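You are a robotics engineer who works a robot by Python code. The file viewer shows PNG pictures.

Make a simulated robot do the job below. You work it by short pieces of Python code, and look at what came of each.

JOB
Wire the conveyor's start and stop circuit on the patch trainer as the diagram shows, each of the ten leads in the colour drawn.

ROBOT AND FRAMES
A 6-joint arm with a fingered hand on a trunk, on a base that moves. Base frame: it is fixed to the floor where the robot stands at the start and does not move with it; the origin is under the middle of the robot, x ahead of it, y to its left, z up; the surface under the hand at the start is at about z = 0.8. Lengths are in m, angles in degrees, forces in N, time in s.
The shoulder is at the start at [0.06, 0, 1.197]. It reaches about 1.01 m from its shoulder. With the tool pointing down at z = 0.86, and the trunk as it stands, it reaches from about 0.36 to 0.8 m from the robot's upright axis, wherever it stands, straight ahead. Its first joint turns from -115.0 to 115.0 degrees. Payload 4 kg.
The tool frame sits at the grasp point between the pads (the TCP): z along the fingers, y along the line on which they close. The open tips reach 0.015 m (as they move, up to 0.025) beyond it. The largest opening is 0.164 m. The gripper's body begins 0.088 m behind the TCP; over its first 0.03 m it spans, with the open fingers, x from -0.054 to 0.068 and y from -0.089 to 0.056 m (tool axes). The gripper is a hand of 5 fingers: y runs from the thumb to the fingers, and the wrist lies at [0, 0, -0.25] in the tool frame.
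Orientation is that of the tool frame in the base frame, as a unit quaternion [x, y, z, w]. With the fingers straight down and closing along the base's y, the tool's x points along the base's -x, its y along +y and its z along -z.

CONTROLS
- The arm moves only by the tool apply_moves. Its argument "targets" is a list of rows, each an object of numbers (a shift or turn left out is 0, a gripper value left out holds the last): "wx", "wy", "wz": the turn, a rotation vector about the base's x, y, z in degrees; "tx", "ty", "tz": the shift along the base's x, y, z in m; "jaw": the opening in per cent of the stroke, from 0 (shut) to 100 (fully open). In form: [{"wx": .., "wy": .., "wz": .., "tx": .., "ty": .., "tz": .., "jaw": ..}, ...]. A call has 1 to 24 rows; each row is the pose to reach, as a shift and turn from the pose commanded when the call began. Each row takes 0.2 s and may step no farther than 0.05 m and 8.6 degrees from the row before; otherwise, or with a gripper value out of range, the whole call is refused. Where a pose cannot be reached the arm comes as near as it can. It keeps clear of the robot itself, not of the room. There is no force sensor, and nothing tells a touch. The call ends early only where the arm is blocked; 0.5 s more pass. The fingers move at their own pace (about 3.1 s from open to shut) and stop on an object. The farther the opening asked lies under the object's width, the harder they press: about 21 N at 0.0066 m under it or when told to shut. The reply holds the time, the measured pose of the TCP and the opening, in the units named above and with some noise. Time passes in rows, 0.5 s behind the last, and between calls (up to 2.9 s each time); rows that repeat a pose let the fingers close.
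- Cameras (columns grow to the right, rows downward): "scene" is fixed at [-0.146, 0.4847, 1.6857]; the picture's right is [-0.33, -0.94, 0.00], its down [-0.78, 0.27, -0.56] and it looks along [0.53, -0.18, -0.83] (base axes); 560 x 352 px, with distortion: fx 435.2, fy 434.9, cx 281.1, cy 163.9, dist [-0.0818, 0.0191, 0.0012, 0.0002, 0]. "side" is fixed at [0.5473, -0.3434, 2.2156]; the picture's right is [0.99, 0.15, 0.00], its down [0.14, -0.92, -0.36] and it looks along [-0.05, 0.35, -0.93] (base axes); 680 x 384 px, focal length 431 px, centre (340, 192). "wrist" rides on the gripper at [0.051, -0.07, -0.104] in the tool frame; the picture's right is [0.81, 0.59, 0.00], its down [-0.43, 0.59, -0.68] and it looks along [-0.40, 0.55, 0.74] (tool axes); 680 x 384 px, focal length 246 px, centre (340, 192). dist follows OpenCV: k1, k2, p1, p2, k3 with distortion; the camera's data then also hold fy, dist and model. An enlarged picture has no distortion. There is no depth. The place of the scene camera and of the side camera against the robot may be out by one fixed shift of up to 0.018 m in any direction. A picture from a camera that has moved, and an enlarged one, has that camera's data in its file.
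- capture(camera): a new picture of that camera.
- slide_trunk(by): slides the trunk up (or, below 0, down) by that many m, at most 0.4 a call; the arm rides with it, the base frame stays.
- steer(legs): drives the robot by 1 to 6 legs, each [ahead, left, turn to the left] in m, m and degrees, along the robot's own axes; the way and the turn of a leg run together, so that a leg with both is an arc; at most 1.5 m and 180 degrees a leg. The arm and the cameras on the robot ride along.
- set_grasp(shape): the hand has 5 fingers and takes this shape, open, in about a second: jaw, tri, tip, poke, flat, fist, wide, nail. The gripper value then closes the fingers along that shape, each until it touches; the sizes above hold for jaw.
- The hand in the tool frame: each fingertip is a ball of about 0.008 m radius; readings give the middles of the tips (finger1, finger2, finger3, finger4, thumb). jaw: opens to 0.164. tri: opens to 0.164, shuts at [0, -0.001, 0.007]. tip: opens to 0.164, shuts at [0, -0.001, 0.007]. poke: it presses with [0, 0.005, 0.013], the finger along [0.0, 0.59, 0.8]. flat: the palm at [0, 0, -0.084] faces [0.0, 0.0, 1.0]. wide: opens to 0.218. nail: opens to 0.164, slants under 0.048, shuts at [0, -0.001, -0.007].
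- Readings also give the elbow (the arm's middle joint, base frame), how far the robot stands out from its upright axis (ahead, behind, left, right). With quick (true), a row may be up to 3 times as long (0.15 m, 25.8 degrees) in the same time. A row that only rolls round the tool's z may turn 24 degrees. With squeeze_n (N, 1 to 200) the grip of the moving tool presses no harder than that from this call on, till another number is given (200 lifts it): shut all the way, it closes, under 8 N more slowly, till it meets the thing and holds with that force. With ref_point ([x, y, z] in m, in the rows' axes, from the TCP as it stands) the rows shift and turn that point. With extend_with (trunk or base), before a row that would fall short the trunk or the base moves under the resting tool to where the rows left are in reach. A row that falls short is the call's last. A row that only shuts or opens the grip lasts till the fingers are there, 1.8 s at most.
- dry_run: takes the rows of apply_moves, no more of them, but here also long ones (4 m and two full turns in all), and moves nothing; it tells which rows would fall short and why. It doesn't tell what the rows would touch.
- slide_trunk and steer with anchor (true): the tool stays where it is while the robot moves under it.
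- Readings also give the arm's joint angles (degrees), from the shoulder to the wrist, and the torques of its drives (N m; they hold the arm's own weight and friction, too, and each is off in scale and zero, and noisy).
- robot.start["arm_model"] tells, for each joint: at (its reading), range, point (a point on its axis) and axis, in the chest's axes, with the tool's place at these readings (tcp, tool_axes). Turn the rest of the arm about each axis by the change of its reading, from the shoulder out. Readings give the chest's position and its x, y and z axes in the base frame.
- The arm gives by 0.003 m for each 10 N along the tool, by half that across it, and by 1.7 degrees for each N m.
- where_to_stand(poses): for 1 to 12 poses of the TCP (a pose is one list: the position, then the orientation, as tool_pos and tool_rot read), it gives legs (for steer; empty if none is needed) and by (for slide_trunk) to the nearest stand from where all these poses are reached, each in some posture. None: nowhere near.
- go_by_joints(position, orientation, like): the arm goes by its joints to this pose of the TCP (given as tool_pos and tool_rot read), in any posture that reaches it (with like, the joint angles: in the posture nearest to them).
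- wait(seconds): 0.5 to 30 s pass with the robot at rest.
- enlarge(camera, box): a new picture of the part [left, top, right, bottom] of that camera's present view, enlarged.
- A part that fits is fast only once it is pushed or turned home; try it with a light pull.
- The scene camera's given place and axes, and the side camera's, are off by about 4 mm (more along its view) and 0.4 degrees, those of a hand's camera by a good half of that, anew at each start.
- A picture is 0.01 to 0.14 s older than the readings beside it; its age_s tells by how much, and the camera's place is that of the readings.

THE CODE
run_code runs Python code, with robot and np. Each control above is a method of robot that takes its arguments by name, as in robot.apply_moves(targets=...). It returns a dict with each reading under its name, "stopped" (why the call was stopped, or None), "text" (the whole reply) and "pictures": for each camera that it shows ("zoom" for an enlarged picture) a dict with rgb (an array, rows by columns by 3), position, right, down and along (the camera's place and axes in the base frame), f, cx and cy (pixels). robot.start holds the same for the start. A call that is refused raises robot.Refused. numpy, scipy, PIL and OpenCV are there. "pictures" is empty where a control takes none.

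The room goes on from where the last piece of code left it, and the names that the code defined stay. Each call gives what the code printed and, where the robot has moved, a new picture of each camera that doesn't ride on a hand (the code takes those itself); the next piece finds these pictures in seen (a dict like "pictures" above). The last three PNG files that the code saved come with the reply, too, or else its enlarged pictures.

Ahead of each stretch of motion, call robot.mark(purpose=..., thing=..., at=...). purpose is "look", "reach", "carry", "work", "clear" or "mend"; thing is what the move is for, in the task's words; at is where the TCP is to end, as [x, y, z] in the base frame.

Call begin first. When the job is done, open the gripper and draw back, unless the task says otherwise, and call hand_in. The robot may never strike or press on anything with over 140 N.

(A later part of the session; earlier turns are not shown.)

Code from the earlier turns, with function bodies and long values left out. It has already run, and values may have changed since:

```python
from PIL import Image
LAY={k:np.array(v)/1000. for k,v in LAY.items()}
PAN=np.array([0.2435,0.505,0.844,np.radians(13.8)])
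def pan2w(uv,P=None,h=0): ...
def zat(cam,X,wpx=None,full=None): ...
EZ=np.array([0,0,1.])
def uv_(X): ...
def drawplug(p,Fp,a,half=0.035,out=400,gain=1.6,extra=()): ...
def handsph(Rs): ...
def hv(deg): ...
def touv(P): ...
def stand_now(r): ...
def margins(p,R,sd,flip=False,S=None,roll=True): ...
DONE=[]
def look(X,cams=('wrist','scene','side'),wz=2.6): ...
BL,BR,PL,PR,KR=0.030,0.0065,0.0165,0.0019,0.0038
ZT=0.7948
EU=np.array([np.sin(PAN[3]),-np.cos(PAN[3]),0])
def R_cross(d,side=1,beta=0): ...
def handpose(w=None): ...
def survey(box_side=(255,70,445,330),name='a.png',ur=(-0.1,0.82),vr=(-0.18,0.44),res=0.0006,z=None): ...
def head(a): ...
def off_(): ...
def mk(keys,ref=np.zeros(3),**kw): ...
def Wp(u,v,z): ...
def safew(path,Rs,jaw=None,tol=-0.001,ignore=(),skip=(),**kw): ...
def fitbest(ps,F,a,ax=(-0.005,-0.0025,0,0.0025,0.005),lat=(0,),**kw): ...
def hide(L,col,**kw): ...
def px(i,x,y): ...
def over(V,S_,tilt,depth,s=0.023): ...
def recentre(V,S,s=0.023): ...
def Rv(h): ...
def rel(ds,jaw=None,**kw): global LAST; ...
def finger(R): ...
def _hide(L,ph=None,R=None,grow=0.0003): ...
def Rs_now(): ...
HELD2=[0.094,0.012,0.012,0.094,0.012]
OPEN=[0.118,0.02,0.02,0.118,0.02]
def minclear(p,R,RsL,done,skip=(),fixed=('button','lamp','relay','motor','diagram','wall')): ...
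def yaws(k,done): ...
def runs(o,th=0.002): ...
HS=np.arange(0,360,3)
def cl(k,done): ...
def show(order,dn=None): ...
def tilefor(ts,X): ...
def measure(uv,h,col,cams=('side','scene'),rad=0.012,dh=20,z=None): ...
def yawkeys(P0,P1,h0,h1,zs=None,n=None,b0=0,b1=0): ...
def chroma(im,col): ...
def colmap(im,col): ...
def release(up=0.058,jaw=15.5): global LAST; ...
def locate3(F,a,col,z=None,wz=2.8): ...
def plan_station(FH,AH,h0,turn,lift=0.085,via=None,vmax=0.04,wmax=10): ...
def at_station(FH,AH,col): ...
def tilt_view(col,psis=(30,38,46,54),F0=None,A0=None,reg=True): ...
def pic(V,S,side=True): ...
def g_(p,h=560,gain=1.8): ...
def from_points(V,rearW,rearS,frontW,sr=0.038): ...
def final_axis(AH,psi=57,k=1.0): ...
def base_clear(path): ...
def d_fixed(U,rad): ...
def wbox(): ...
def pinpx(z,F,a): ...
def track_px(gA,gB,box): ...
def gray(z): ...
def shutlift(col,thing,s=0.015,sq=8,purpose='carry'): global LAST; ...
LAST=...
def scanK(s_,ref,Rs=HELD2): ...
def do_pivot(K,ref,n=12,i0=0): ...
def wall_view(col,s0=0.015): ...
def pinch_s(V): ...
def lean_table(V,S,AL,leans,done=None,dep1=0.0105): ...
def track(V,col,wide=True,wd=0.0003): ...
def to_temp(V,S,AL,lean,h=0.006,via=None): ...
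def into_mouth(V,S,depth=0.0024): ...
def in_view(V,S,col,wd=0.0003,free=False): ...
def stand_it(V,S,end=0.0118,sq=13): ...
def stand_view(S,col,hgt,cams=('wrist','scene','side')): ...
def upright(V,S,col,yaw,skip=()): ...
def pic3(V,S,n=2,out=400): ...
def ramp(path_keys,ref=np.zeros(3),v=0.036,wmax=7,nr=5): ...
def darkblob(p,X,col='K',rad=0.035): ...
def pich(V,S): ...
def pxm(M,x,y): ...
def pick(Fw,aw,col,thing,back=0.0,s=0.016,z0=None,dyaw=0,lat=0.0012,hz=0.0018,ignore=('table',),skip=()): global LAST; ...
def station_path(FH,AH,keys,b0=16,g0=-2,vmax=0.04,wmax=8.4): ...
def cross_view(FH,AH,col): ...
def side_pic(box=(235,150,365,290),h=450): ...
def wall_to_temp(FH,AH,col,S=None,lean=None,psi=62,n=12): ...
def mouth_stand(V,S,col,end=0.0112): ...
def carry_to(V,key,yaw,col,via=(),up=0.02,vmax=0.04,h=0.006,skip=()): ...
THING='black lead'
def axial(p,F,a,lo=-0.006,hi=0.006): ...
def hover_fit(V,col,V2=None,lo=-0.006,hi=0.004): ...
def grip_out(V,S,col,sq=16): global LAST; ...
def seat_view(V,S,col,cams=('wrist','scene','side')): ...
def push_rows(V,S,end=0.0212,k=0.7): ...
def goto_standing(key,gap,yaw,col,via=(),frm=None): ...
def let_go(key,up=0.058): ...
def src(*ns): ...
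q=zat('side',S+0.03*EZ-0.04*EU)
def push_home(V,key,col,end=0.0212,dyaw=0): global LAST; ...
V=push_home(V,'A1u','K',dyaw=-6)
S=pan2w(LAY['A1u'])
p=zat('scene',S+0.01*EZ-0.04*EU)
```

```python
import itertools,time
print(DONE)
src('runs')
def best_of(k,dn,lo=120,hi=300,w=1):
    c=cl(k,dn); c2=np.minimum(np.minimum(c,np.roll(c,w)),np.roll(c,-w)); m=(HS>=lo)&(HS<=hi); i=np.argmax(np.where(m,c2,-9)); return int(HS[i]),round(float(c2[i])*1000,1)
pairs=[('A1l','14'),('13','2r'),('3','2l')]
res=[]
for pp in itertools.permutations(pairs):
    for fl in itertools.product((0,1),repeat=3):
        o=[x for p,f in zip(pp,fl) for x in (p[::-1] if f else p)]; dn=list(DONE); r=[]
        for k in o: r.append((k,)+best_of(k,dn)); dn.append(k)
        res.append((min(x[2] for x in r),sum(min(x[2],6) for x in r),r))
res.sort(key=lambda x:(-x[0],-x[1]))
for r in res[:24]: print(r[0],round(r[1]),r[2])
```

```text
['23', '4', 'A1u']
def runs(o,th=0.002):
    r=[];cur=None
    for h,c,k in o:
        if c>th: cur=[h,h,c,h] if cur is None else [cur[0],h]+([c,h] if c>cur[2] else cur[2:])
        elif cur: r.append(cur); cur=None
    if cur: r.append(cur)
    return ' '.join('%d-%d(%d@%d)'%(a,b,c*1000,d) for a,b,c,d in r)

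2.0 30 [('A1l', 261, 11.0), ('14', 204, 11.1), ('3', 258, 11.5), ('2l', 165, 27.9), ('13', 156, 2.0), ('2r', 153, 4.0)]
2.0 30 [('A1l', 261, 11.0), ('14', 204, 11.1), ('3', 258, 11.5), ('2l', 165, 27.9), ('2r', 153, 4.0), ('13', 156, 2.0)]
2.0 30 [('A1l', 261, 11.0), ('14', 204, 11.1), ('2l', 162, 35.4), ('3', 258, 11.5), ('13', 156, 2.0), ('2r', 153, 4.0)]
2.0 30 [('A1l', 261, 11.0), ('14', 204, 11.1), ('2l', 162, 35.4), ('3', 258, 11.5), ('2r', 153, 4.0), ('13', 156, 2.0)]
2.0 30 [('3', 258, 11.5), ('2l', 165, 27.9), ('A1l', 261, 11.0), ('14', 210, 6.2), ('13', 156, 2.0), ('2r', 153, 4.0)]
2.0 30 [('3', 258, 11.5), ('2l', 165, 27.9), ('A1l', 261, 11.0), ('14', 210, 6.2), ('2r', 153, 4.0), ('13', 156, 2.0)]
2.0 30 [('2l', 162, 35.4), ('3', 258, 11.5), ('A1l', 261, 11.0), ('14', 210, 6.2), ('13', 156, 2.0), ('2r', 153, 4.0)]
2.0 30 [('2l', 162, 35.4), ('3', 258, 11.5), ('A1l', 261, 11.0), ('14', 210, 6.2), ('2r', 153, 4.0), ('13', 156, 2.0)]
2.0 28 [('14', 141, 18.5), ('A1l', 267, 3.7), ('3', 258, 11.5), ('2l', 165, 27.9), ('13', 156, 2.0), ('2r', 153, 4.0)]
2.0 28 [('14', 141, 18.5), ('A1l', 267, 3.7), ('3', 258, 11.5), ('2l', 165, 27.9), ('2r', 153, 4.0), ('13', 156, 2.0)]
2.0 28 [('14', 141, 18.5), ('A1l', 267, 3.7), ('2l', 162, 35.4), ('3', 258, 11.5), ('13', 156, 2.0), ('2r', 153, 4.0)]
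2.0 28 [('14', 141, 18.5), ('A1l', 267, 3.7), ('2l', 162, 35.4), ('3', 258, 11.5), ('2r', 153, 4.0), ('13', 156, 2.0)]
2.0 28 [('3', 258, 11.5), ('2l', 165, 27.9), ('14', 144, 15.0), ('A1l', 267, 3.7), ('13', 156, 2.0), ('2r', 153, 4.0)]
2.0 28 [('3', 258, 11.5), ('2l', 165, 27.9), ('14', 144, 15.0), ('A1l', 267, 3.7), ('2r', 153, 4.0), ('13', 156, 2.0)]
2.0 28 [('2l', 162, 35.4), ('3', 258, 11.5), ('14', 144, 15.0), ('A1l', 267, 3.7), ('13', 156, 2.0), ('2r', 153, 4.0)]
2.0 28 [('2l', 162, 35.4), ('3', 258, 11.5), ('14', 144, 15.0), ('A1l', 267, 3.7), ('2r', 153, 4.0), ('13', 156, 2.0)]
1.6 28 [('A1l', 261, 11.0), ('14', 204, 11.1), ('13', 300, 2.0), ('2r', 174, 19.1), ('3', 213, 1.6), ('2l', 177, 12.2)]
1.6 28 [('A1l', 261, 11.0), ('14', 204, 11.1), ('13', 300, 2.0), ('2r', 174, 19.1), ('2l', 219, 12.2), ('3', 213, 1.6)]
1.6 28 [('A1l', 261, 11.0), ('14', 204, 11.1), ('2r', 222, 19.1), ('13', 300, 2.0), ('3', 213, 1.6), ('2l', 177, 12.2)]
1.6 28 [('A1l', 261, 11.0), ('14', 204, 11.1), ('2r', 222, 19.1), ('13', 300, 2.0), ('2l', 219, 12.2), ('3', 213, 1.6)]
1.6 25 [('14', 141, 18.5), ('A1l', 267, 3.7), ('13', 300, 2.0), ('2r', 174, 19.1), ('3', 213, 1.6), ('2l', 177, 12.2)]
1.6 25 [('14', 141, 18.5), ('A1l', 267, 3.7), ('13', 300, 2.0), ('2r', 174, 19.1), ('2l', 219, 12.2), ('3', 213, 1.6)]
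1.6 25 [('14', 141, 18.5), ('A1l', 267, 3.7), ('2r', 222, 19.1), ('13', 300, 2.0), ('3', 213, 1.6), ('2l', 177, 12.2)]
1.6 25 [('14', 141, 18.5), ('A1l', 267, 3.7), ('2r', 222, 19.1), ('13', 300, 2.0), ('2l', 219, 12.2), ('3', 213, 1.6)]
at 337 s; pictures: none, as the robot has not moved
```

```python
THING='black lead'
F,a,im=measure((0.482,0.043),-89,'K'); Fn,an,im2=measure((0.451,0.043),-88,'K')
Image.fromarray(np.vstack([im,im2])).save('a.png')
SO=handsph(OPEN); print(SO.shape)
low=SO[(SO[:,2]>-0.035)]
print(np.round(low*1000,1))
def d_lying(P,R,Fn,an,S=SO):
    X=S[:,:3]@R.T+P; t=np.clip((X-Fn)@an,-0.031,0); d=np.linalg.norm(X-(Fn+t[:,None]*an),axis=1)-S[:,3]-BR; return d.min()
Rp=R_cross(hv(head(a)),1)
for lat in (0.0012,-0.002,-0.004):
    P0=F-0.016*a+lat*Rp[:,1]; P0[2]=ZT+0.0005
    U=touv(SO[:,:3]@Rp.T+P0); o=d_fixed(U,SO[:,3])
    print(lat,'neighbour %.1f own %.1f'%(d_lying(P0,Rp,Fn,an)*1000,d_lying(P0,Rp,F,a)*1000),{k:round(float(v.min())*1000,1) for k,v in o.items() if v.min()<0.03})
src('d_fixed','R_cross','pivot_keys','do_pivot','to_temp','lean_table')
```

```text
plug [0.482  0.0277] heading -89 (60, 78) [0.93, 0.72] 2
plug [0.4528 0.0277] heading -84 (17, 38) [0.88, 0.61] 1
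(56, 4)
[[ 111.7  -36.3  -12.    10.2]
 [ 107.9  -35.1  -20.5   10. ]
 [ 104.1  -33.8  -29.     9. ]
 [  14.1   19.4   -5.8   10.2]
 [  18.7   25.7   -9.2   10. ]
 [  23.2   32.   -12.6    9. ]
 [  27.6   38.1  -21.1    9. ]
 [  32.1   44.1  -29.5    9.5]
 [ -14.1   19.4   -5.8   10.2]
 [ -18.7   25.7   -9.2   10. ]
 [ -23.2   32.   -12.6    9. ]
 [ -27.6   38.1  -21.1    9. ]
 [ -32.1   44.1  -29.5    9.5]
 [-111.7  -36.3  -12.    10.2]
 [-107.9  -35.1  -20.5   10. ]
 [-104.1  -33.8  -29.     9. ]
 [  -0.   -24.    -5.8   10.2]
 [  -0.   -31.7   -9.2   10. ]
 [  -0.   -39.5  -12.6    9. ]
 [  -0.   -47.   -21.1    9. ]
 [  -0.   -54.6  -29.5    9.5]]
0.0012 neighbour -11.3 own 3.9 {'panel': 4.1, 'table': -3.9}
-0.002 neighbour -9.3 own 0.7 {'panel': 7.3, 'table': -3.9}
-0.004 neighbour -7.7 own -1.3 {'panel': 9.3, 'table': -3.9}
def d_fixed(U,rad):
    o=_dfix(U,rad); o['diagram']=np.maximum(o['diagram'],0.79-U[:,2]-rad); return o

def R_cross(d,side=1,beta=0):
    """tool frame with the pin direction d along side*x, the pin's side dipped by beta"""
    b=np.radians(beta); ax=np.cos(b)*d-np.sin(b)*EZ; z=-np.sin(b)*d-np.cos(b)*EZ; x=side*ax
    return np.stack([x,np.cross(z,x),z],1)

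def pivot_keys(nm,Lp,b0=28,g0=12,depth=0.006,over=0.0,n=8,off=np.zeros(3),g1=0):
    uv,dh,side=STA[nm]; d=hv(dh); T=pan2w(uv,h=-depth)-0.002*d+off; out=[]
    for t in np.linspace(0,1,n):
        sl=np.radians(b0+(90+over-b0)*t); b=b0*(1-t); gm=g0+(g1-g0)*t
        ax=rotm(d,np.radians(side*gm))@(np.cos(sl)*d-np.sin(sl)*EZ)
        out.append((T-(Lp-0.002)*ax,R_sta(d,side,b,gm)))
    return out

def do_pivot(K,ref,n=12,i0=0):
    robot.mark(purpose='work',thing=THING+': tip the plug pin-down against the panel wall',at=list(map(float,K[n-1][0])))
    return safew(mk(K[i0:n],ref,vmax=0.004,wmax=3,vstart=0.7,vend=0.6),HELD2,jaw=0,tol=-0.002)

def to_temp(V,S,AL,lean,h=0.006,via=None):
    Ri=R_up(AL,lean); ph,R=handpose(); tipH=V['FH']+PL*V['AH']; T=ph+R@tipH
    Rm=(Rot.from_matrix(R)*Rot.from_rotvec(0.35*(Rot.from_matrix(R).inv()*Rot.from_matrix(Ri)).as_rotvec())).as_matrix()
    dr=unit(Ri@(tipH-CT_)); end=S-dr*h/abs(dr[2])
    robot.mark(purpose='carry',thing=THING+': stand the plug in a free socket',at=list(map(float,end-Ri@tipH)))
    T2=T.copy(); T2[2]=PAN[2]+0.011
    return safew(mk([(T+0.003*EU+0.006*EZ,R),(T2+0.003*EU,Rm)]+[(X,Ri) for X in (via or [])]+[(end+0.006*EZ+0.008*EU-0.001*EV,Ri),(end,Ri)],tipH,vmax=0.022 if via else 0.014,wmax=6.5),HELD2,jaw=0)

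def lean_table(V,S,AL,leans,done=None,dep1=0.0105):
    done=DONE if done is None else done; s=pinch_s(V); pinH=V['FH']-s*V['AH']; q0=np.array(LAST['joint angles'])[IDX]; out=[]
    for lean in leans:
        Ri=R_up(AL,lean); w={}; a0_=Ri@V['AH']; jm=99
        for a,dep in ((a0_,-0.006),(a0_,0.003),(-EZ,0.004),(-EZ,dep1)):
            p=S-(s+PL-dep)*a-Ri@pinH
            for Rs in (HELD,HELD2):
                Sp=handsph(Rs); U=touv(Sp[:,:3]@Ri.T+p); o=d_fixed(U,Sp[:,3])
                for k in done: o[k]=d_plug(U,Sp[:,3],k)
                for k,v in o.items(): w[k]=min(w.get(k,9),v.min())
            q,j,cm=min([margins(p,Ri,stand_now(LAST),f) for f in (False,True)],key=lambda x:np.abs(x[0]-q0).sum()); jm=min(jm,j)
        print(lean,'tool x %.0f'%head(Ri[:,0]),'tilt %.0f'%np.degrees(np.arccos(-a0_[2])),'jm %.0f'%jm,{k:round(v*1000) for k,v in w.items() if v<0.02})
at 337 s; pictures: a.png
```

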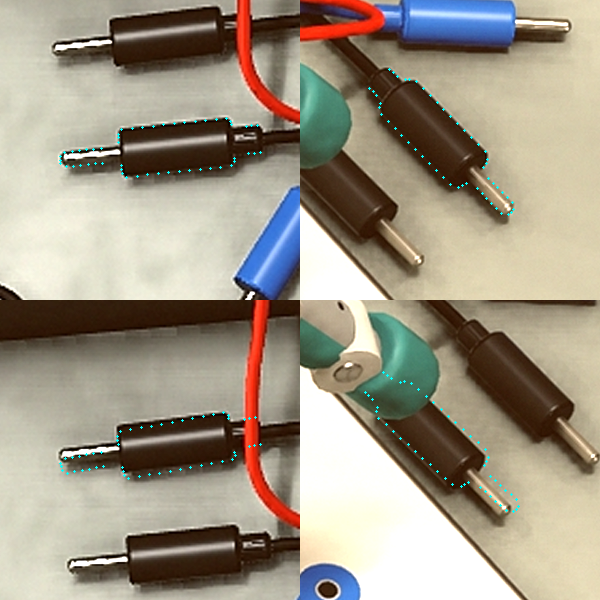

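```python
from functools import lru_cache
@lru_cache(None)
def bo(k,dn): return best_of(k,list(dn),lo=90,hi=290)
U_={'K1':('A1l','14'),'K2':('13','2r'),'K3':('3','2l'),'B1':('0Vl','A2'),'B2':('0Vr','M-'),'Rb':('+24r',),'Ra':('1','+24l')}
res=[]
for pp in itertools.permutations(U_):
    ix={n:i for i,n in enumerate(pp)}
    if not (min(ix['B1'],ix['B2'])<ix['Rb']<max(ix['K1'],ix['K2'],ix['K3'])): continue
    if ix['B2']<5: continue
    dn=frozenset(DONE); r=[]
    for n in pp:
        opts=[]
        for o in {U_[n],U_[n][::-1]}:
            d=dn; rr=[]
            for k in o: rr.append((k,)+bo(k,d)); d=d|{k}
            opts.append((min(x[2] for x in rr),sum(min(x[2],8) for x in rr),rr,d))
        b=max(opts,key=lambda x:x[:2]); r+=b[2]; dn=b[3]
    res.append((min(x[2] for x in r),sum(min(x[2],6) for x in r),pp,r))
res.sort(key=lambda x:(-round(x[0]),-x[1]))
for r in res[:8]: print(r[0],round(r[1]),r[2],' '.join('%s@%d:%.0f'%x for x in r[3]))
print()
for r in [r for r in res if r[2][0]=='B1'][:8]: print(r[0],round(r[1]),r[2],' '.join('%s@%d:%.0f'%x for x in r[3]))
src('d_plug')
```

```text
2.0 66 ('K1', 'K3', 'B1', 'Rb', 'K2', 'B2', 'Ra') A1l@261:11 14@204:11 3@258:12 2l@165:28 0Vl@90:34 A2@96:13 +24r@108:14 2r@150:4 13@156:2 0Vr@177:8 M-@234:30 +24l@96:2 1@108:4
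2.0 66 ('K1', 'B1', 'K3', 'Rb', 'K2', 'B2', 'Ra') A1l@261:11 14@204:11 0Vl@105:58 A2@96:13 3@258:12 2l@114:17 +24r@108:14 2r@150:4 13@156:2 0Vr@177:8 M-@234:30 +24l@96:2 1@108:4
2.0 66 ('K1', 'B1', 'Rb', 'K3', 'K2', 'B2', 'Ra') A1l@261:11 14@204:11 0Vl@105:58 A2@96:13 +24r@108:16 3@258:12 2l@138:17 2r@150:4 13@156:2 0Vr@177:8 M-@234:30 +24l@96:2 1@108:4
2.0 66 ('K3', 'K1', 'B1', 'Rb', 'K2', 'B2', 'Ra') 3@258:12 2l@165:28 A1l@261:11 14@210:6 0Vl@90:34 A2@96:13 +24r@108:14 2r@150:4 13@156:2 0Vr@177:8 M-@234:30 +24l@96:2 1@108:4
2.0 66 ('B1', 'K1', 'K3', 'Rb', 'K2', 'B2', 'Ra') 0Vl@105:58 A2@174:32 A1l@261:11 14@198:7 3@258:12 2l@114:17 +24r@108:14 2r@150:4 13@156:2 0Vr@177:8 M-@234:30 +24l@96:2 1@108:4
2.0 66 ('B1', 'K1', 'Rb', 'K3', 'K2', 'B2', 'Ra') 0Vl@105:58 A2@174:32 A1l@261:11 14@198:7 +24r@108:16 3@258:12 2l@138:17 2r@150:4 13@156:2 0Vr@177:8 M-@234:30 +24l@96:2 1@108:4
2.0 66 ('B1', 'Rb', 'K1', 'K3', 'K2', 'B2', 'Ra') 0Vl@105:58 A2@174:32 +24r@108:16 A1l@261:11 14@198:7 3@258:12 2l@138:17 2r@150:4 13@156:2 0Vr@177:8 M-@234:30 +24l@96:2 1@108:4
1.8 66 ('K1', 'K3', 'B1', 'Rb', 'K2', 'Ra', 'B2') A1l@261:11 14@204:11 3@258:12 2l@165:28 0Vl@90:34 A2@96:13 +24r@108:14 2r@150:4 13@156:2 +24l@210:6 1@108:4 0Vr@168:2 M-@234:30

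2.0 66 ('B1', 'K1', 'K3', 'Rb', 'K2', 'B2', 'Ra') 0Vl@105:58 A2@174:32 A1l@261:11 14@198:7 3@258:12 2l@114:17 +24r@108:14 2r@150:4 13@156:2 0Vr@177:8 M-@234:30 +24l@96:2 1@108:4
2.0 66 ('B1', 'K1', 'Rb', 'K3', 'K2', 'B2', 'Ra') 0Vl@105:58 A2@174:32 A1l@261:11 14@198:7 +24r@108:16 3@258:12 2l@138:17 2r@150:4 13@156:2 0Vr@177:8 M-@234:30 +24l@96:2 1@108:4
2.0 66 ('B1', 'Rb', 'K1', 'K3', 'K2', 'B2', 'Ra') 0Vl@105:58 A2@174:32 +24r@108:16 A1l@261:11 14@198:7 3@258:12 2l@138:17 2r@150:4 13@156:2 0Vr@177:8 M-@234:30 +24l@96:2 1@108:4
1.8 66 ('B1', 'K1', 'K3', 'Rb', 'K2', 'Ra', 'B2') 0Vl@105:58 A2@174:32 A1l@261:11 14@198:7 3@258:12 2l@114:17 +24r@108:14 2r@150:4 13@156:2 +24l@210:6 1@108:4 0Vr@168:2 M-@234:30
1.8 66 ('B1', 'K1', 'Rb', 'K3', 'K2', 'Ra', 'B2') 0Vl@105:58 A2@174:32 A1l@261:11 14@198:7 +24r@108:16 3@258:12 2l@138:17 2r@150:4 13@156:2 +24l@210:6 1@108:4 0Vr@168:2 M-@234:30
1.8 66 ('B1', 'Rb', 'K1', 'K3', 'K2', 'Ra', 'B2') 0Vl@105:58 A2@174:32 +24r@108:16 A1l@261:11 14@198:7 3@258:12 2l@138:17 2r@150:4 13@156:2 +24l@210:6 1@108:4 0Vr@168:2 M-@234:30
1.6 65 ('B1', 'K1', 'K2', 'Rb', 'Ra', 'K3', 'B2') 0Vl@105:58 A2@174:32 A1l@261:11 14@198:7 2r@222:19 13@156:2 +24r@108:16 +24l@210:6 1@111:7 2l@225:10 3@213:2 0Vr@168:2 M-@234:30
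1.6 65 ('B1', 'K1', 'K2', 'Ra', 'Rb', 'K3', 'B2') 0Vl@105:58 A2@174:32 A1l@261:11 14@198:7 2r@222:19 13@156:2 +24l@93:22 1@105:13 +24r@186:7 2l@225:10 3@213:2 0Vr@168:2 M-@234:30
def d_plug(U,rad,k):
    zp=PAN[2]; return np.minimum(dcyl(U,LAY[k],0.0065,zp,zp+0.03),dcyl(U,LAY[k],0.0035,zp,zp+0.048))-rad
at 337 s; pictures: none, as the robot has not moved
```

```python
THING='blue lead'; S_=pan2w(LAY['PEm'])
F,a,im=measure((0.581,0.219),-35,'B'); Image.fromarray(im).save('a.png')
for dy in (0,-4,-8,-12):
    Rp=R_cross(hv(head(a)+dy),1); P0=F-0.016*a; P0[2]=ZT+0.002
    print(dy,[ (np.round(m[0]),round(m[1]),round(m[2],3)) for m in [margins(P0-off_(),Rp,stand_now(LAST),f) for f in (False,True)]])
    U=touv(np.array([[0.111,-0.036,0],[-0.111,-0.036,0]])@Rp.T+P0); print(np.round(U[:,:2],3))
print(LAST['joint angles']); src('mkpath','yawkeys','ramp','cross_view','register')
```

```text
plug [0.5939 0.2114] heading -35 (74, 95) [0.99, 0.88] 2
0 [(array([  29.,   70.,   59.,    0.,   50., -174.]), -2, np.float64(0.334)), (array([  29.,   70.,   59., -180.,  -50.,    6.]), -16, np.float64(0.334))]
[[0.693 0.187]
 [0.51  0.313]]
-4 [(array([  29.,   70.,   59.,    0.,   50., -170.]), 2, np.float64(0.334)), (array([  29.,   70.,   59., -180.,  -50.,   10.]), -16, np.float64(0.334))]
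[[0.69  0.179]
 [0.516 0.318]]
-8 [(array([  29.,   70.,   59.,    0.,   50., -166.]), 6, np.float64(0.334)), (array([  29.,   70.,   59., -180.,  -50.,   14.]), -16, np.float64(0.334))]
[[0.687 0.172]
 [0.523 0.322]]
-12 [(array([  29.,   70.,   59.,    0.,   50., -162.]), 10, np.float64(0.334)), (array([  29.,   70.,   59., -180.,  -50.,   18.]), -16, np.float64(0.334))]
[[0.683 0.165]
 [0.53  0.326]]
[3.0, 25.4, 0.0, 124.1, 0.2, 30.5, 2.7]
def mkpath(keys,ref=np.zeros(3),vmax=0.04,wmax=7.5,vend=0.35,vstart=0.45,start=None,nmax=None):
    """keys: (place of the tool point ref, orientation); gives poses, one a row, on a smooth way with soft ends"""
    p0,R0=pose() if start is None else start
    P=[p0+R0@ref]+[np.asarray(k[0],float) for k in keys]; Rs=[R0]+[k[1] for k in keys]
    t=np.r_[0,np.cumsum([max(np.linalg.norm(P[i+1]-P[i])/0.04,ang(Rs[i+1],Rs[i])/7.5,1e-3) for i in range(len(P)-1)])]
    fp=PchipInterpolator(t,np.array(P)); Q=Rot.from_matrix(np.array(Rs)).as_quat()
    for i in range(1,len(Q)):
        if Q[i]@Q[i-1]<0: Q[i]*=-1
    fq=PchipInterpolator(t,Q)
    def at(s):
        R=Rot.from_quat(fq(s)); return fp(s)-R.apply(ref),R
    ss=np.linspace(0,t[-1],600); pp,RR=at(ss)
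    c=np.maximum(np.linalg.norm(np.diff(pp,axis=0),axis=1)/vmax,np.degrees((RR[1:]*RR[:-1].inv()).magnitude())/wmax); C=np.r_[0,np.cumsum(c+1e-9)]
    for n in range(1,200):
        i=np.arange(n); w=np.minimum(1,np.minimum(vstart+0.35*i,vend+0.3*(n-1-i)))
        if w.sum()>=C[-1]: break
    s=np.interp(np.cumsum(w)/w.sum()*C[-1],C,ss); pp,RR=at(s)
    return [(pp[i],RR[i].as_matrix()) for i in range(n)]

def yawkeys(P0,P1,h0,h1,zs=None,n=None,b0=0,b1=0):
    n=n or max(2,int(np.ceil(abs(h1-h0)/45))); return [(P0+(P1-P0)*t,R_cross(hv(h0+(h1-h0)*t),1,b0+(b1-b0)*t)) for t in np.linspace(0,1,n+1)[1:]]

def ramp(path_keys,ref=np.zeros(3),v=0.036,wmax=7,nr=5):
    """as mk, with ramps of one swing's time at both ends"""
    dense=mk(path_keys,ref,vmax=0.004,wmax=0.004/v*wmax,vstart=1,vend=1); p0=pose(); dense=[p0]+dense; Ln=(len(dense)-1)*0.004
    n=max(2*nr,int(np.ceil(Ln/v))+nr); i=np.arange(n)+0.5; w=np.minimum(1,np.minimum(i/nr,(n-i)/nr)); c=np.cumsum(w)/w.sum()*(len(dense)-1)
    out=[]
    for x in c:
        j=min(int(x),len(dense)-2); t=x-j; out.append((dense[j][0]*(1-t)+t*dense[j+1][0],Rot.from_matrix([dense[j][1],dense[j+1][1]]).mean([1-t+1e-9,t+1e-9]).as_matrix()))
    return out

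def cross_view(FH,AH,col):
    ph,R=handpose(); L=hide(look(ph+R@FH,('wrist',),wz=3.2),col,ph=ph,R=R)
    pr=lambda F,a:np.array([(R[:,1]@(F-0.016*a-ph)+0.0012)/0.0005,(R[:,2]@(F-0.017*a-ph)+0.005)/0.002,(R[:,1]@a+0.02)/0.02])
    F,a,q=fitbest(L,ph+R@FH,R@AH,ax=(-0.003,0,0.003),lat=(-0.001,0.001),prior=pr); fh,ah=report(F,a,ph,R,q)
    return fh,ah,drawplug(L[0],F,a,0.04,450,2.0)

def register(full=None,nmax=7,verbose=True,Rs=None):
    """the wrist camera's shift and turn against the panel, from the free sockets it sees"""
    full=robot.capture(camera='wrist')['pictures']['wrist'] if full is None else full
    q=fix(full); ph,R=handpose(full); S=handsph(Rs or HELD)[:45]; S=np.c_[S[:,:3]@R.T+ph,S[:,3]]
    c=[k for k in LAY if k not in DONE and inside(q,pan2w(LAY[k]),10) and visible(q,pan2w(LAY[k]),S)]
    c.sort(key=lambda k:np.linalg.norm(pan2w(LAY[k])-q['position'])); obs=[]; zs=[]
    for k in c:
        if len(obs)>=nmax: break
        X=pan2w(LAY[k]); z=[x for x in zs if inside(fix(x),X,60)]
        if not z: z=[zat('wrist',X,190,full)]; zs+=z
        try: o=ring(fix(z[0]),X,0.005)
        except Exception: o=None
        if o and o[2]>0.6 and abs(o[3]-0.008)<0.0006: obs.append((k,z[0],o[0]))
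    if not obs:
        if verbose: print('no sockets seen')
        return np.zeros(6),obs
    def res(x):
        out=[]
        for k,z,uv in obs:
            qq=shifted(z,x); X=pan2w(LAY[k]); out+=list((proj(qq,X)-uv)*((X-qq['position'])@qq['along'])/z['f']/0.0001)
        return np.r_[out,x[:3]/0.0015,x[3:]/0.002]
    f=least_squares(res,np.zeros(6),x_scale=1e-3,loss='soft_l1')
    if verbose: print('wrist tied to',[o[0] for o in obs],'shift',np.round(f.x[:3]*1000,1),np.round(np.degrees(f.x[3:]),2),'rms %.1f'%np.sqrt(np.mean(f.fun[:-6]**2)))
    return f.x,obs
at 337 s; pictures: a.png
```

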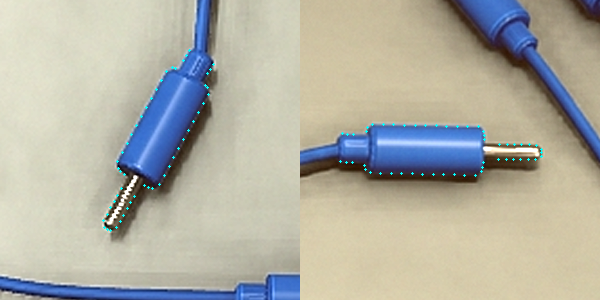

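```python
def goto_lying(F,a,yaw,col,back=0.0,via=(),z0=None,hov=0.03,wmax=15,vmax=0.05,jaw=15.5):
    """yaw: the hand's heading as an unwrapped number; via: (u,v,z,yaw)"""
    z0=ZT if z0 is None else z0; ph,R=handpose(); h0=head(R[:,0])%360
    P0=F-0.016*a; P0[2]=z0+0.002; H=P0-back*a+hov*EZ
    robot.mark(purpose='reach',thing=THING,at=list(map(float,P0)))
    top=H+0.04*EZ
    if not len(via):
        zc=max(ph[2]+0.015,PAN[2]+0.085); via=[]
        for t,z in ((0.3,zc),(0.7,zc-0.005)):
            X=uv_(ph+(H-ph)*t); via.append((X[0],X[1],z,h0+(yaw-h0)*(t+0.05)))
    keys=[(Wp(u,v,z),Rv(h)) for u,v,z,h in via]+[(top,Rv(yaw)),(H,Rv(yaw))]
    if not safew(mk(keys,vmax=vmax,wmax=wmax,vend=0.25,vstart=0.35),OPEN,jaw=jaw,quick=True): return None
    Fw,aw,im=locate3(F,a,col,z0+BR); Image.fromarray(im).save('a.png'); return Fw,aw
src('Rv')
Fw,aw=goto_lying(F,a,319,'B')
```

```text
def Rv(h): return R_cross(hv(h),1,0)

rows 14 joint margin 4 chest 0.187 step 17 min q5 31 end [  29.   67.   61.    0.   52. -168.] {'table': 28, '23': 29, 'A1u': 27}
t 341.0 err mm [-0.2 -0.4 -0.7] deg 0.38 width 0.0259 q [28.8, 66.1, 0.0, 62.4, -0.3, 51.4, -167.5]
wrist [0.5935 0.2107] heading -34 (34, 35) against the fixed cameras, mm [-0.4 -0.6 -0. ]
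at 341 s; pictures: scene, side, a.png
```

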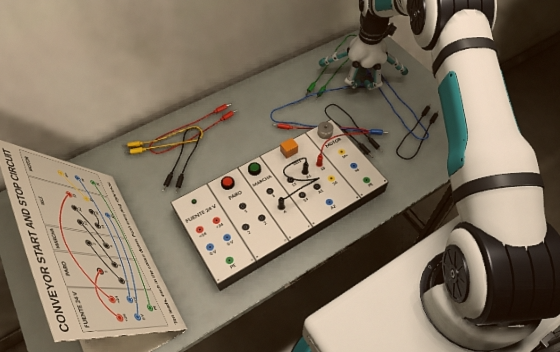

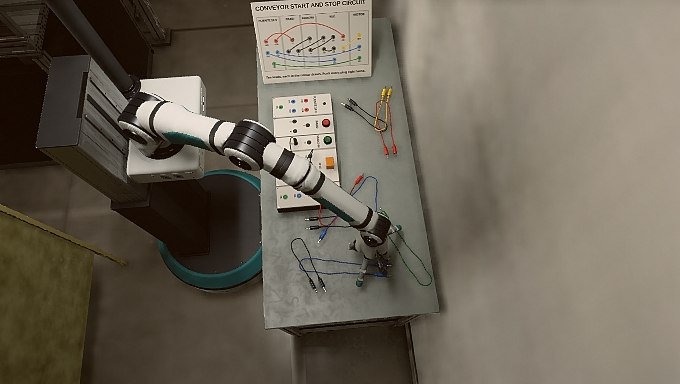

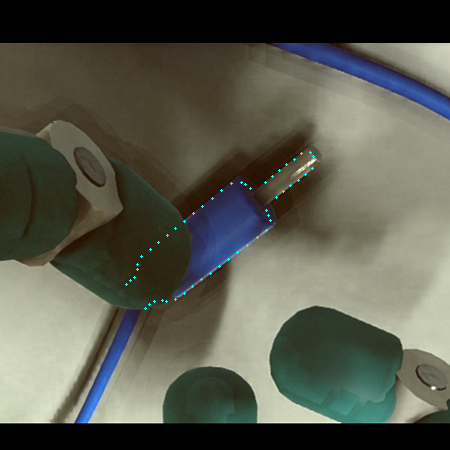

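```python
def pick(Fw,aw,col,thing,back=0.0,s=0.016,z0=None,dyaw=0,lat=0.0012,hz=0.0,ignore=('table',),skip=()):
    global LAST
    z0=ZT if z0 is None else z0; tq=LAST['joint torques']
    Rp=R_cross(hv(head(aw)+dyaw),1); P0=Fw-s*aw+lat*Rp[:,1]; P0[2]=z0+hz
    robot.mark(purpose='reach',thing=thing,at=list(map(float,P0)))
    if back: keys=[(P0-back*aw+0.012*EZ,Rp),(P0-(back-0.005)*aw+0.005*EZ,Rp),(P0-0.004*aw+0.0047*EZ,Rp),(P0,Rp)]
    else: keys=[(P0+0.011*EZ,Rp),(P0,Rp)]
    if not safew(mk(keys,vmax=0.011,wmax=4,vend=0.25),OPEN,jaw=15.5,tol=-0.003,skip=skip,ignore=ignore): return None
    ph,R=handpose(); print('hand over surface %.1f'%((ph[2]-z0)*1000),np.round((ph-P0)*1000,1),'torques',tq[1:4],LAST['joint torques'][1:4])
    L=hide(look(Fw-0.012*aw,('wrist',),wz=2.8),col,ph=ph,R=R)
    F2,a2,q=fitbest(L,Fw,aw,ax=(-0.003,0,0.003),lat=(-0.002,0,0.002),flat=True,z=z0+BR); fh=R.T@(F2-ph); print('plug in hand before shutting',np.round(fh*1000,1),'heading %.0f'%head(a2),q)
    return drawplug(L[0],F2,a2,0.05,450,2.0),fh,R.T@a2,q
o=pick(Fw,aw,'B',THING,dyaw=-6.5); Image.fromarray(o[0]).save('a.png')
```

```text
rows 5 joint margin 4 chest 0.332 step 1 min q5 50 end [  29.   70.   60.    0.   50. -168.] {'table': -4}
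t 342.3 err mm [ 0.1 -0.7  0.7] deg 0.51 width 0.0263 q [29.1, 69.3, 0.0, 61.0, 0.3, 49.3, -168.7]
hand over surface 0.1 [-1.3 -1.4  0.1] torques [-28.78, -0.89, -5.82] [-28.37, -1.19, -5.93]
plug in hand before shutting [15.6 -2.9 -6.5] heading -35 (49, 51)
at 342 s; pictures: scene, side, a.png
```

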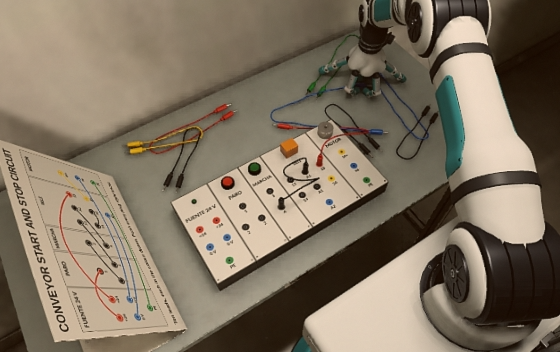

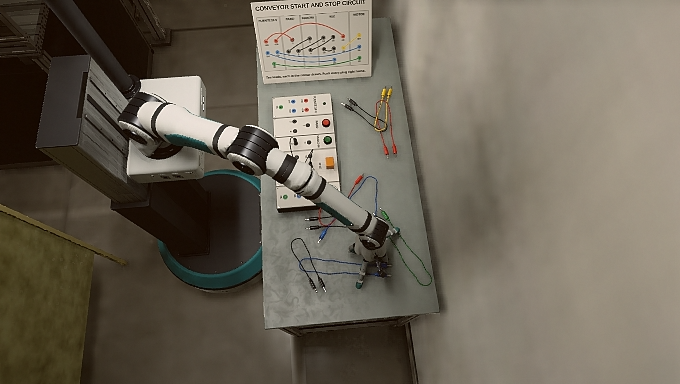

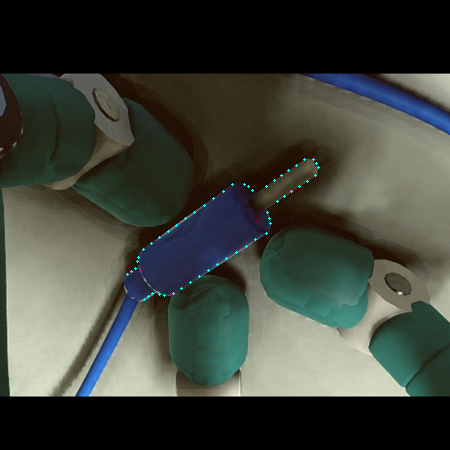

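```python
FH,AH,im=shutlift('B',THING,0.016); Image.fromarray(im).save('a.png')
```

```text
shut 0.013 343.0
lifted tips R [ 99.8  13.2  13.1 104.2  12.9] z [ 1.6 -7.8 -8.3  0.1 -6.6] az [ -18.   52.  126. -162.  -88.] tq [-0.14, -28.52, -1.2, -7.25, 0.08, -0.05, 0.06]
0.0111
front [15.5 -1.1 -6.8] axis [ 0.998 -0.04  -0.051] psi -3 (36, 41) ['T s=14.6 d=12.4', 'f2 s=7.7 d=11.3', 'f3 s=23.6 d=11.1'] off chord 1.7 | tip [0.6059 0.1999] -9.3 over panel tilt 92.7
at 344 s; pictures: scene, side, a.png
```

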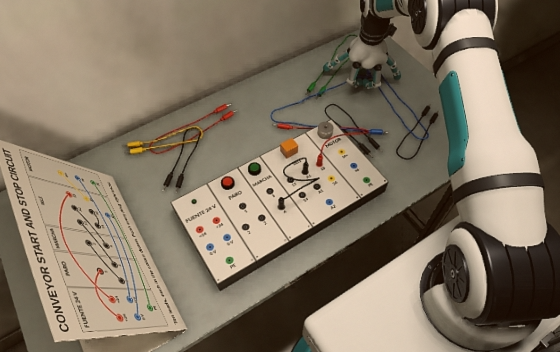

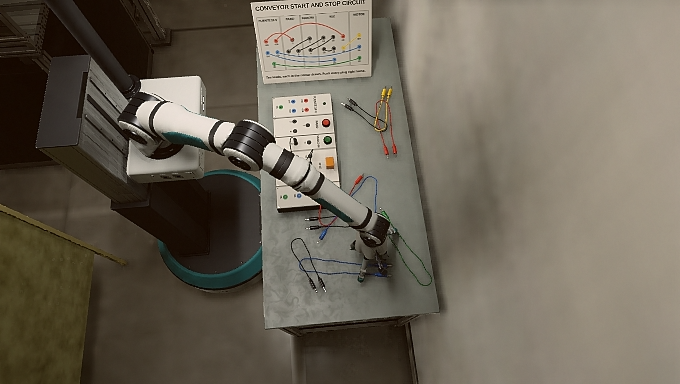

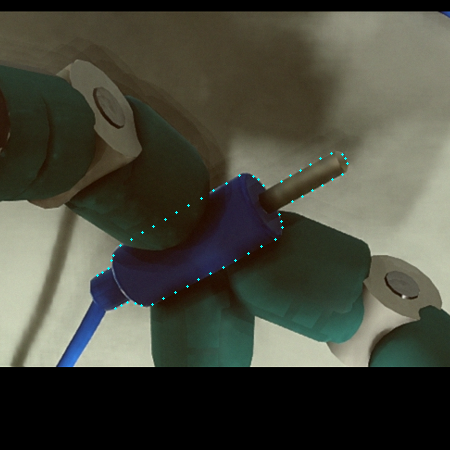

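```python
robot.mark(purpose='carry',thing=THING+': lift it clear of the red cord',at=list(map(float,Wp(0.575,0.29,ZT+0.41))))
keys=[(Wp(u,v,ZT+z),R_cross(hv(h),1,b)) for u,v,z,h,b in [(0.575,0.235,0.14,302,2),(0.575,0.265,0.28,276,11),(0.575,0.29,0.41,252,20)]]
if safew(mk(keys,vmax=0.036,wmax=8,vend=0.25,vstart=0.4),HELD2,jaw=0,squeeze_n=9):
    FH,AH,im=cross_view(FH,AH,'B')
    X=Wp(0.52,0.14,ZT); p=zat('scene',X,120) if False else None
    e=robot.enlarge(camera='scene',box=[270,20,470,170])['pictures']['zoom']['rgb']; e2=robot.enlarge(camera='side',box=[280,160,450,300])['pictures']['zoom']['rgb']
    Image.fromarray(im).save('a.png'); Image.fromarray(e).save('b.png'); Image.fromarray(e2).save('c.png')
```

```text
rows 13 joint margin 6 chest 0.337 step 7 min q5 51 end [  27.   38.   58.    3.   64. -100.] {'table': 29}
t 347.5 err mm [ 1.9 -1.6 -1.1] deg 0.28 width 0.011 q [27.2, 38.3, 0.0, 57.4, 3.8, 64.6, -100.6]
front [15.8 -1.1 -6.6] axis [ 0.998 -0.035 -0.042] psi -2 (34, 36) ['T s=15.8 d=13.3', 'f2 s=7.9 d=11.3', 'f3 s=23.8 d=11.2'] off chord 2.7 | tip [0.567  0.2593] 361.8 over panel tilt 72.5
at 350 s; pictures: scene, side, a.png, b.png, c.png
```

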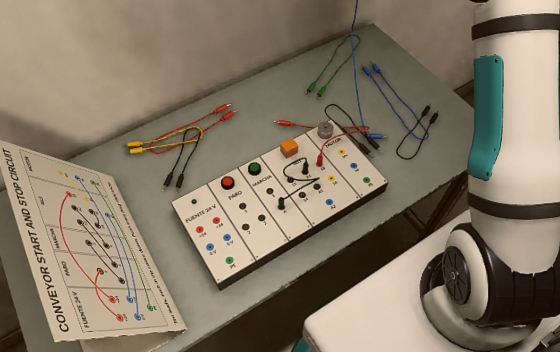

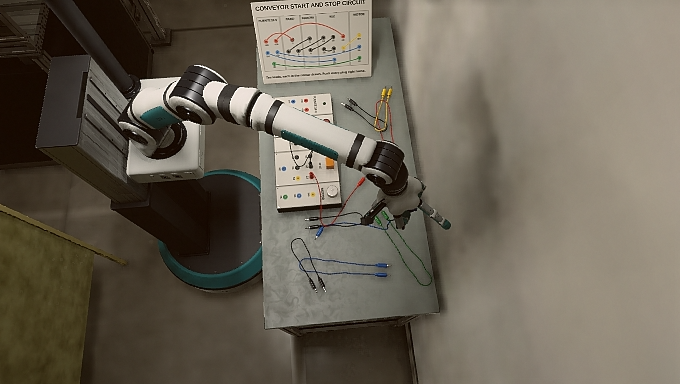

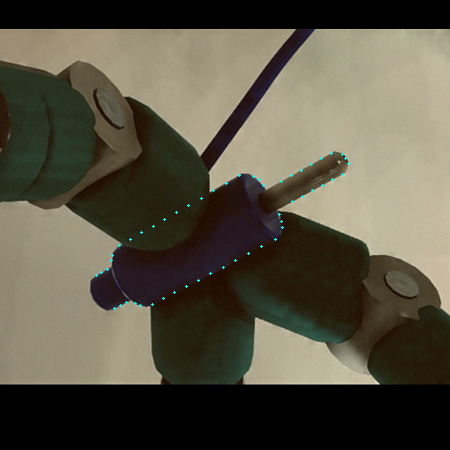

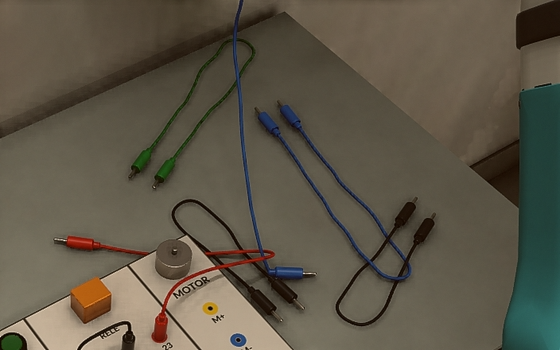

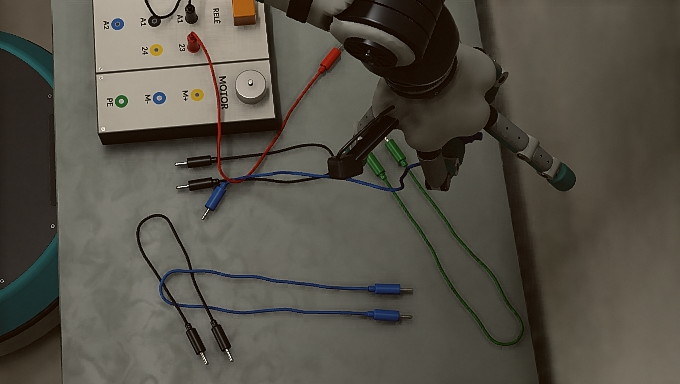

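```python
e=robot.enlarge(camera='scene',box=[325,100,405,160])['pictures']['zoom']['rgb']; e2=robot.enlarge(camera='side',box=[295,195,385,255])['pictures']['zoom']['rgb']
Image.fromarray(e).save('b.png'); Image.fromarray(e2).save('c.png')
```

```text
at 350 s; pictures: b.png, c.png
```

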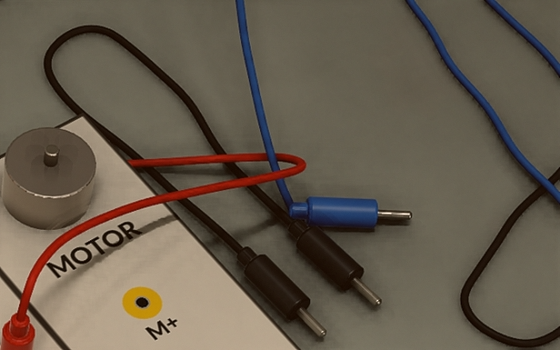

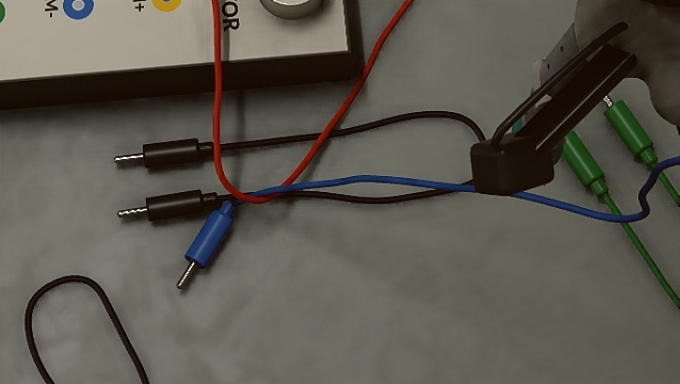

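```python
robot.mark(purpose='carry',thing=THING+': lift it clear of the red cord',at=list(map(float,Wp(0.57,0.275,ZT+0.492))))
keys=[(Wp(0.57,0.275,ZT+0.492),R_cross(hv(240),1,22))]
if safew(mk(keys,vmax=0.014,wmax=3,vend=0.4,vstart=0.5),HELD2,jaw=0):
    e=robot.enlarge(camera='scene',box=[290,50,440,160])['pictures']['zoom']['rgb']; e2=robot.enlarge(camera='side',box=[280,160,450,300])['pictures']['zoom']['rgb']
    Image.fromarray(e).save('b.png'); Image.fromarray(e2).save('c.png')
```

```text
rows 8 joint margin 11 chest 0.379 step 2 min q5 64 end [ 25.  34.  54.  -2.  70. -85.] {}
t 352.5 err mm [-3.   1.2 -2.6] deg 0.16 width 0.0113 q [25.5, 33.0, 0.0, 55.1, -1.9, 70.0, -85.2]
at 354 s; pictures: scene, side, b.png, c.png
```

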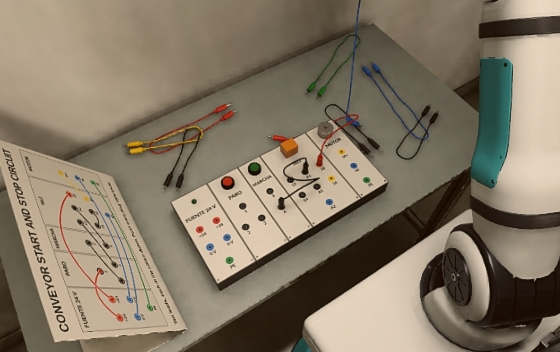

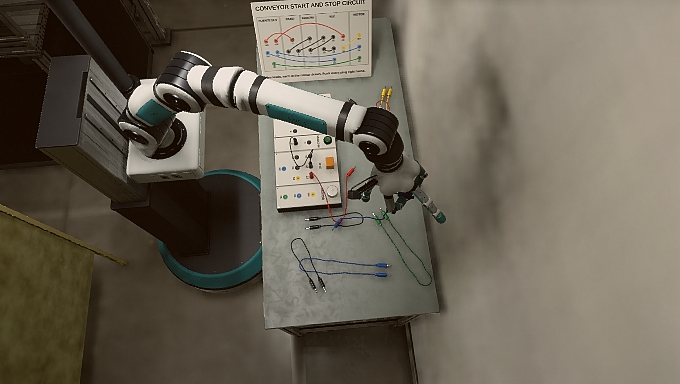

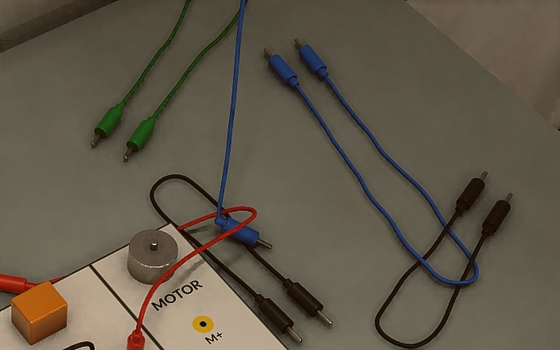

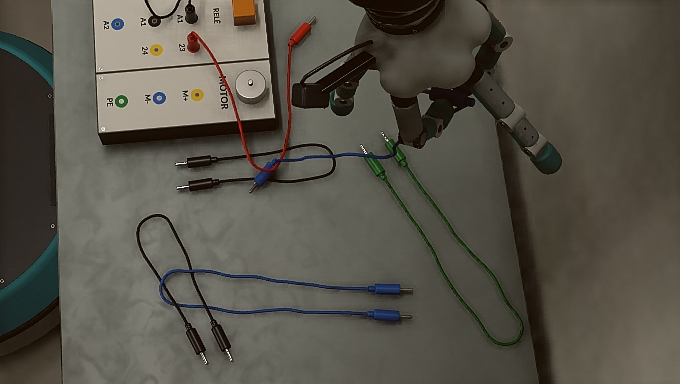

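```python
robot.mark(purpose='carry',thing=THING+': lift it clear of the red cord',at=list(map(float,Wp(0.605,0.295,ZT+0.515))))
keys=[(Wp(0.605,0.295,ZT+0.515),R_cross(hv(234),1,24))]
if safew(mk(keys,vmax=0.009,wmax=3,vend=0.5,vstart=0.5),HELD2,jaw=0):
    e=robot.enlarge(camera='scene',box=[270,50,420,160])['pictures']['zoom']['rgb']; e2=robot.enlarge(camera='side',box=[280,160,450,300])['pictures']['zoom']['rgb']
    Image.fromarray(e).save('b.png'); Image.fromarray(e2).save('c.png')
```

```text
rows 7 joint margin 5 chest 0.382 step 3 min q5 70 end [ 26.  42.  38.  -4.  76. -80.] {}
t 355.4 err mm [1.2 1.9 0.7] deg 0.42 width 0.0109 q [26.4, 42.8, 0.0, 35.8, -4.0, 78.0, -80.4]
at 357 s; pictures: scene, side, b.png, c.png
```

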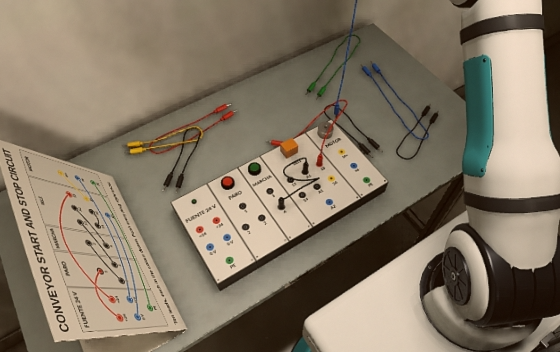

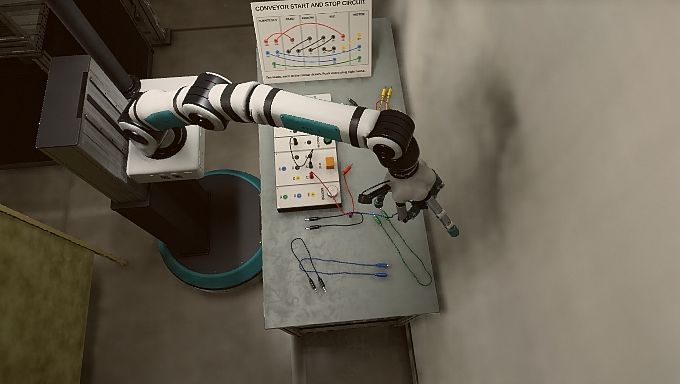

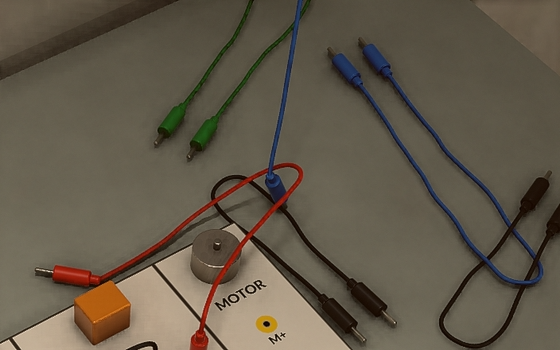

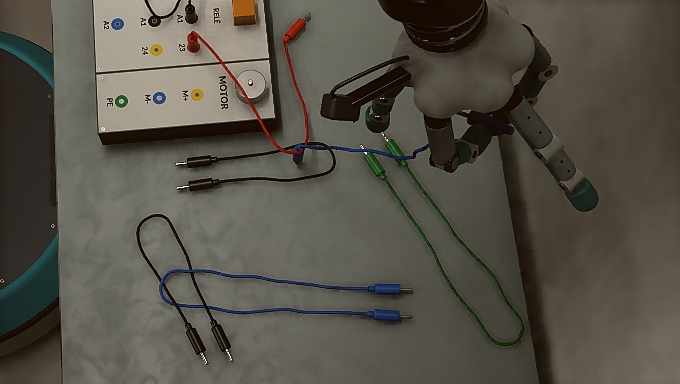

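```python
robot.mark(purpose='carry',thing=THING+': lift it clear of the red cord',at=list(map(float,Wp(0.47,0.16,ZT+0.65))))
keys=[(Wp(0.53,0.225,ZT+0.545),R_cross(hv(228),1,18)),(Wp(0.475,0.17,ZT+0.59),R_cross(hv(222),1,14)),(Wp(0.465,0.155,ZT+0.65),R_cross(hv(220),1,14))]
if safew(mk(keys,vmax=0.02,wmax=4,vend=0.3,vstart=0.3),HELD2,jaw=0):
    e=robot.enlarge(camera='scene',box=[250,30,430,170])['pictures']['zoom']['rgb']; e2=robot.enlarge(camera='side',box=[280,160,450,300])['pictures']['zoom']['rgb']
    Image.fromarray(e).save('b.png'); Image.fromarray(e2).save('c.png')
```

```text
rows 16 joint margin -16 chest 0.366 step 5 min q5 77 end [ 19.  19.  52.  -7.  97. -61.] {}
NOT RUN
at 357 s; pictures: none, as the robot has not moved
```

```python
keys=[(Wp(0.53,0.225,ZT+0.545),R_cross(hv(234),1,26)),(Wp(0.475,0.17,ZT+0.59),R_cross(hv(234),1,29)),(Wp(0.465,0.155,ZT+0.65),R_cross(hv(234),1,34))]
if safew(mk(keys,vmax=0.02,wmax=4,vend=0.3,vstart=0.3),HELD2,jaw=0):
    e=robot.enlarge(camera='scene',box=[250,30,430,170])['pictures']['zoom']['rgb']; e2=robot.enlarge(camera='side',box=[280,160,450,300])['pictures']['zoom']['rgb']
    Image.fromarray(e).save('b.png'); Image.fromarray(e2).save('c.png')
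```

```text
rows 16 joint margin 5 chest 0.322 step 7 min q5 65 end [ 17.   1.  79. -11.  67. -70.] {}
t 360.9 err mm [ 1.  -0.3  1.1] deg 0.29 width 0.0114 q [17.7, 1.0, 0.0, 78.7, -10.4, 67.8, -70.9]
at 362 s; pictures: scene, side, b.png, c.png
```

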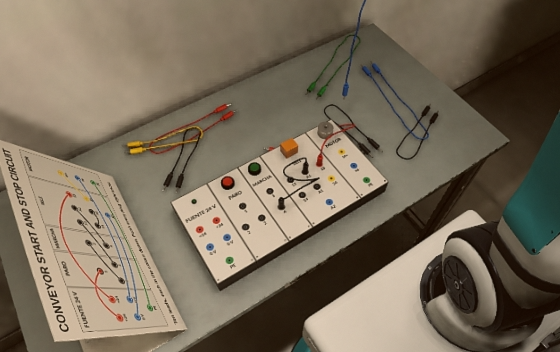

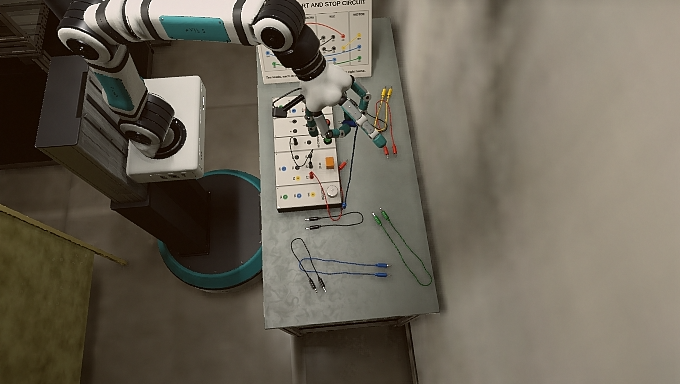

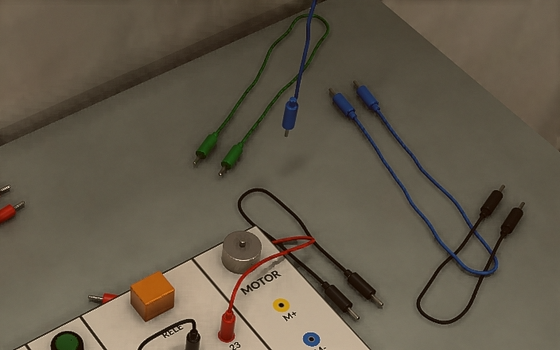

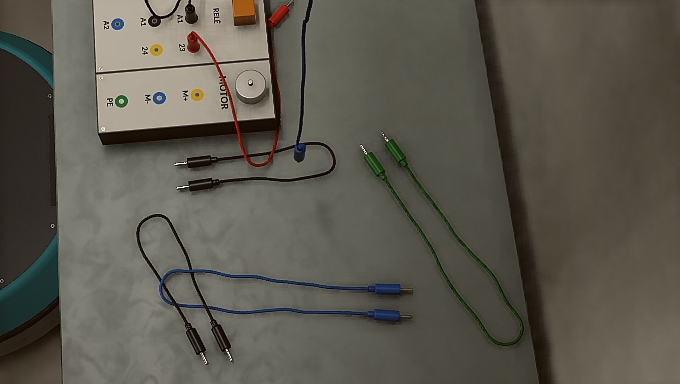

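```python
robot.mark(purpose='carry',thing=THING+': lay its loose end on free table',at=list(map(float,Wp(0.60,0.16,ZT+0.46))))
keys=[(Wp(u,v,ZT+z),R_cross(hv(h),1,b)) for u,v,z,h,b in [(0.495,0.135,0.605,226,30),(0.525,0.14,0.565,220,26),(0.565,0.162,0.52,213,23),(0.60,0.165,0.46,207,18)]]
if safew(mk(keys,vmax=0.017,wmax=4,vend=0.4,vstart=0.3),HELD2,jaw=0):
    e=robot.enlarge(camera='scene',box=[270,40,440,170])['pictures']['zoom']['rgb']; e2=robot.enlarge(camera='side',box=[280,160,450,300])['pictures']['zoom']['rgb']
    Image.fromarray(e).save('b.png'); Image.fromarray(e2).save('c.png')
```

```text
rows 17 joint margin 13 chest 0.316 step 2 min q5 67 end [ 29.  23.  74. -11.  68. -53.] {}
t 368.3 err mm [-1.3 -0.1 -1. ] deg 0.65 width 0.0112 q [29.1, 22.0, 0.0, 75.0, -11.0, 67.8, -53.7]
at 370 s; pictures: scene, side, b.png, c.png
```

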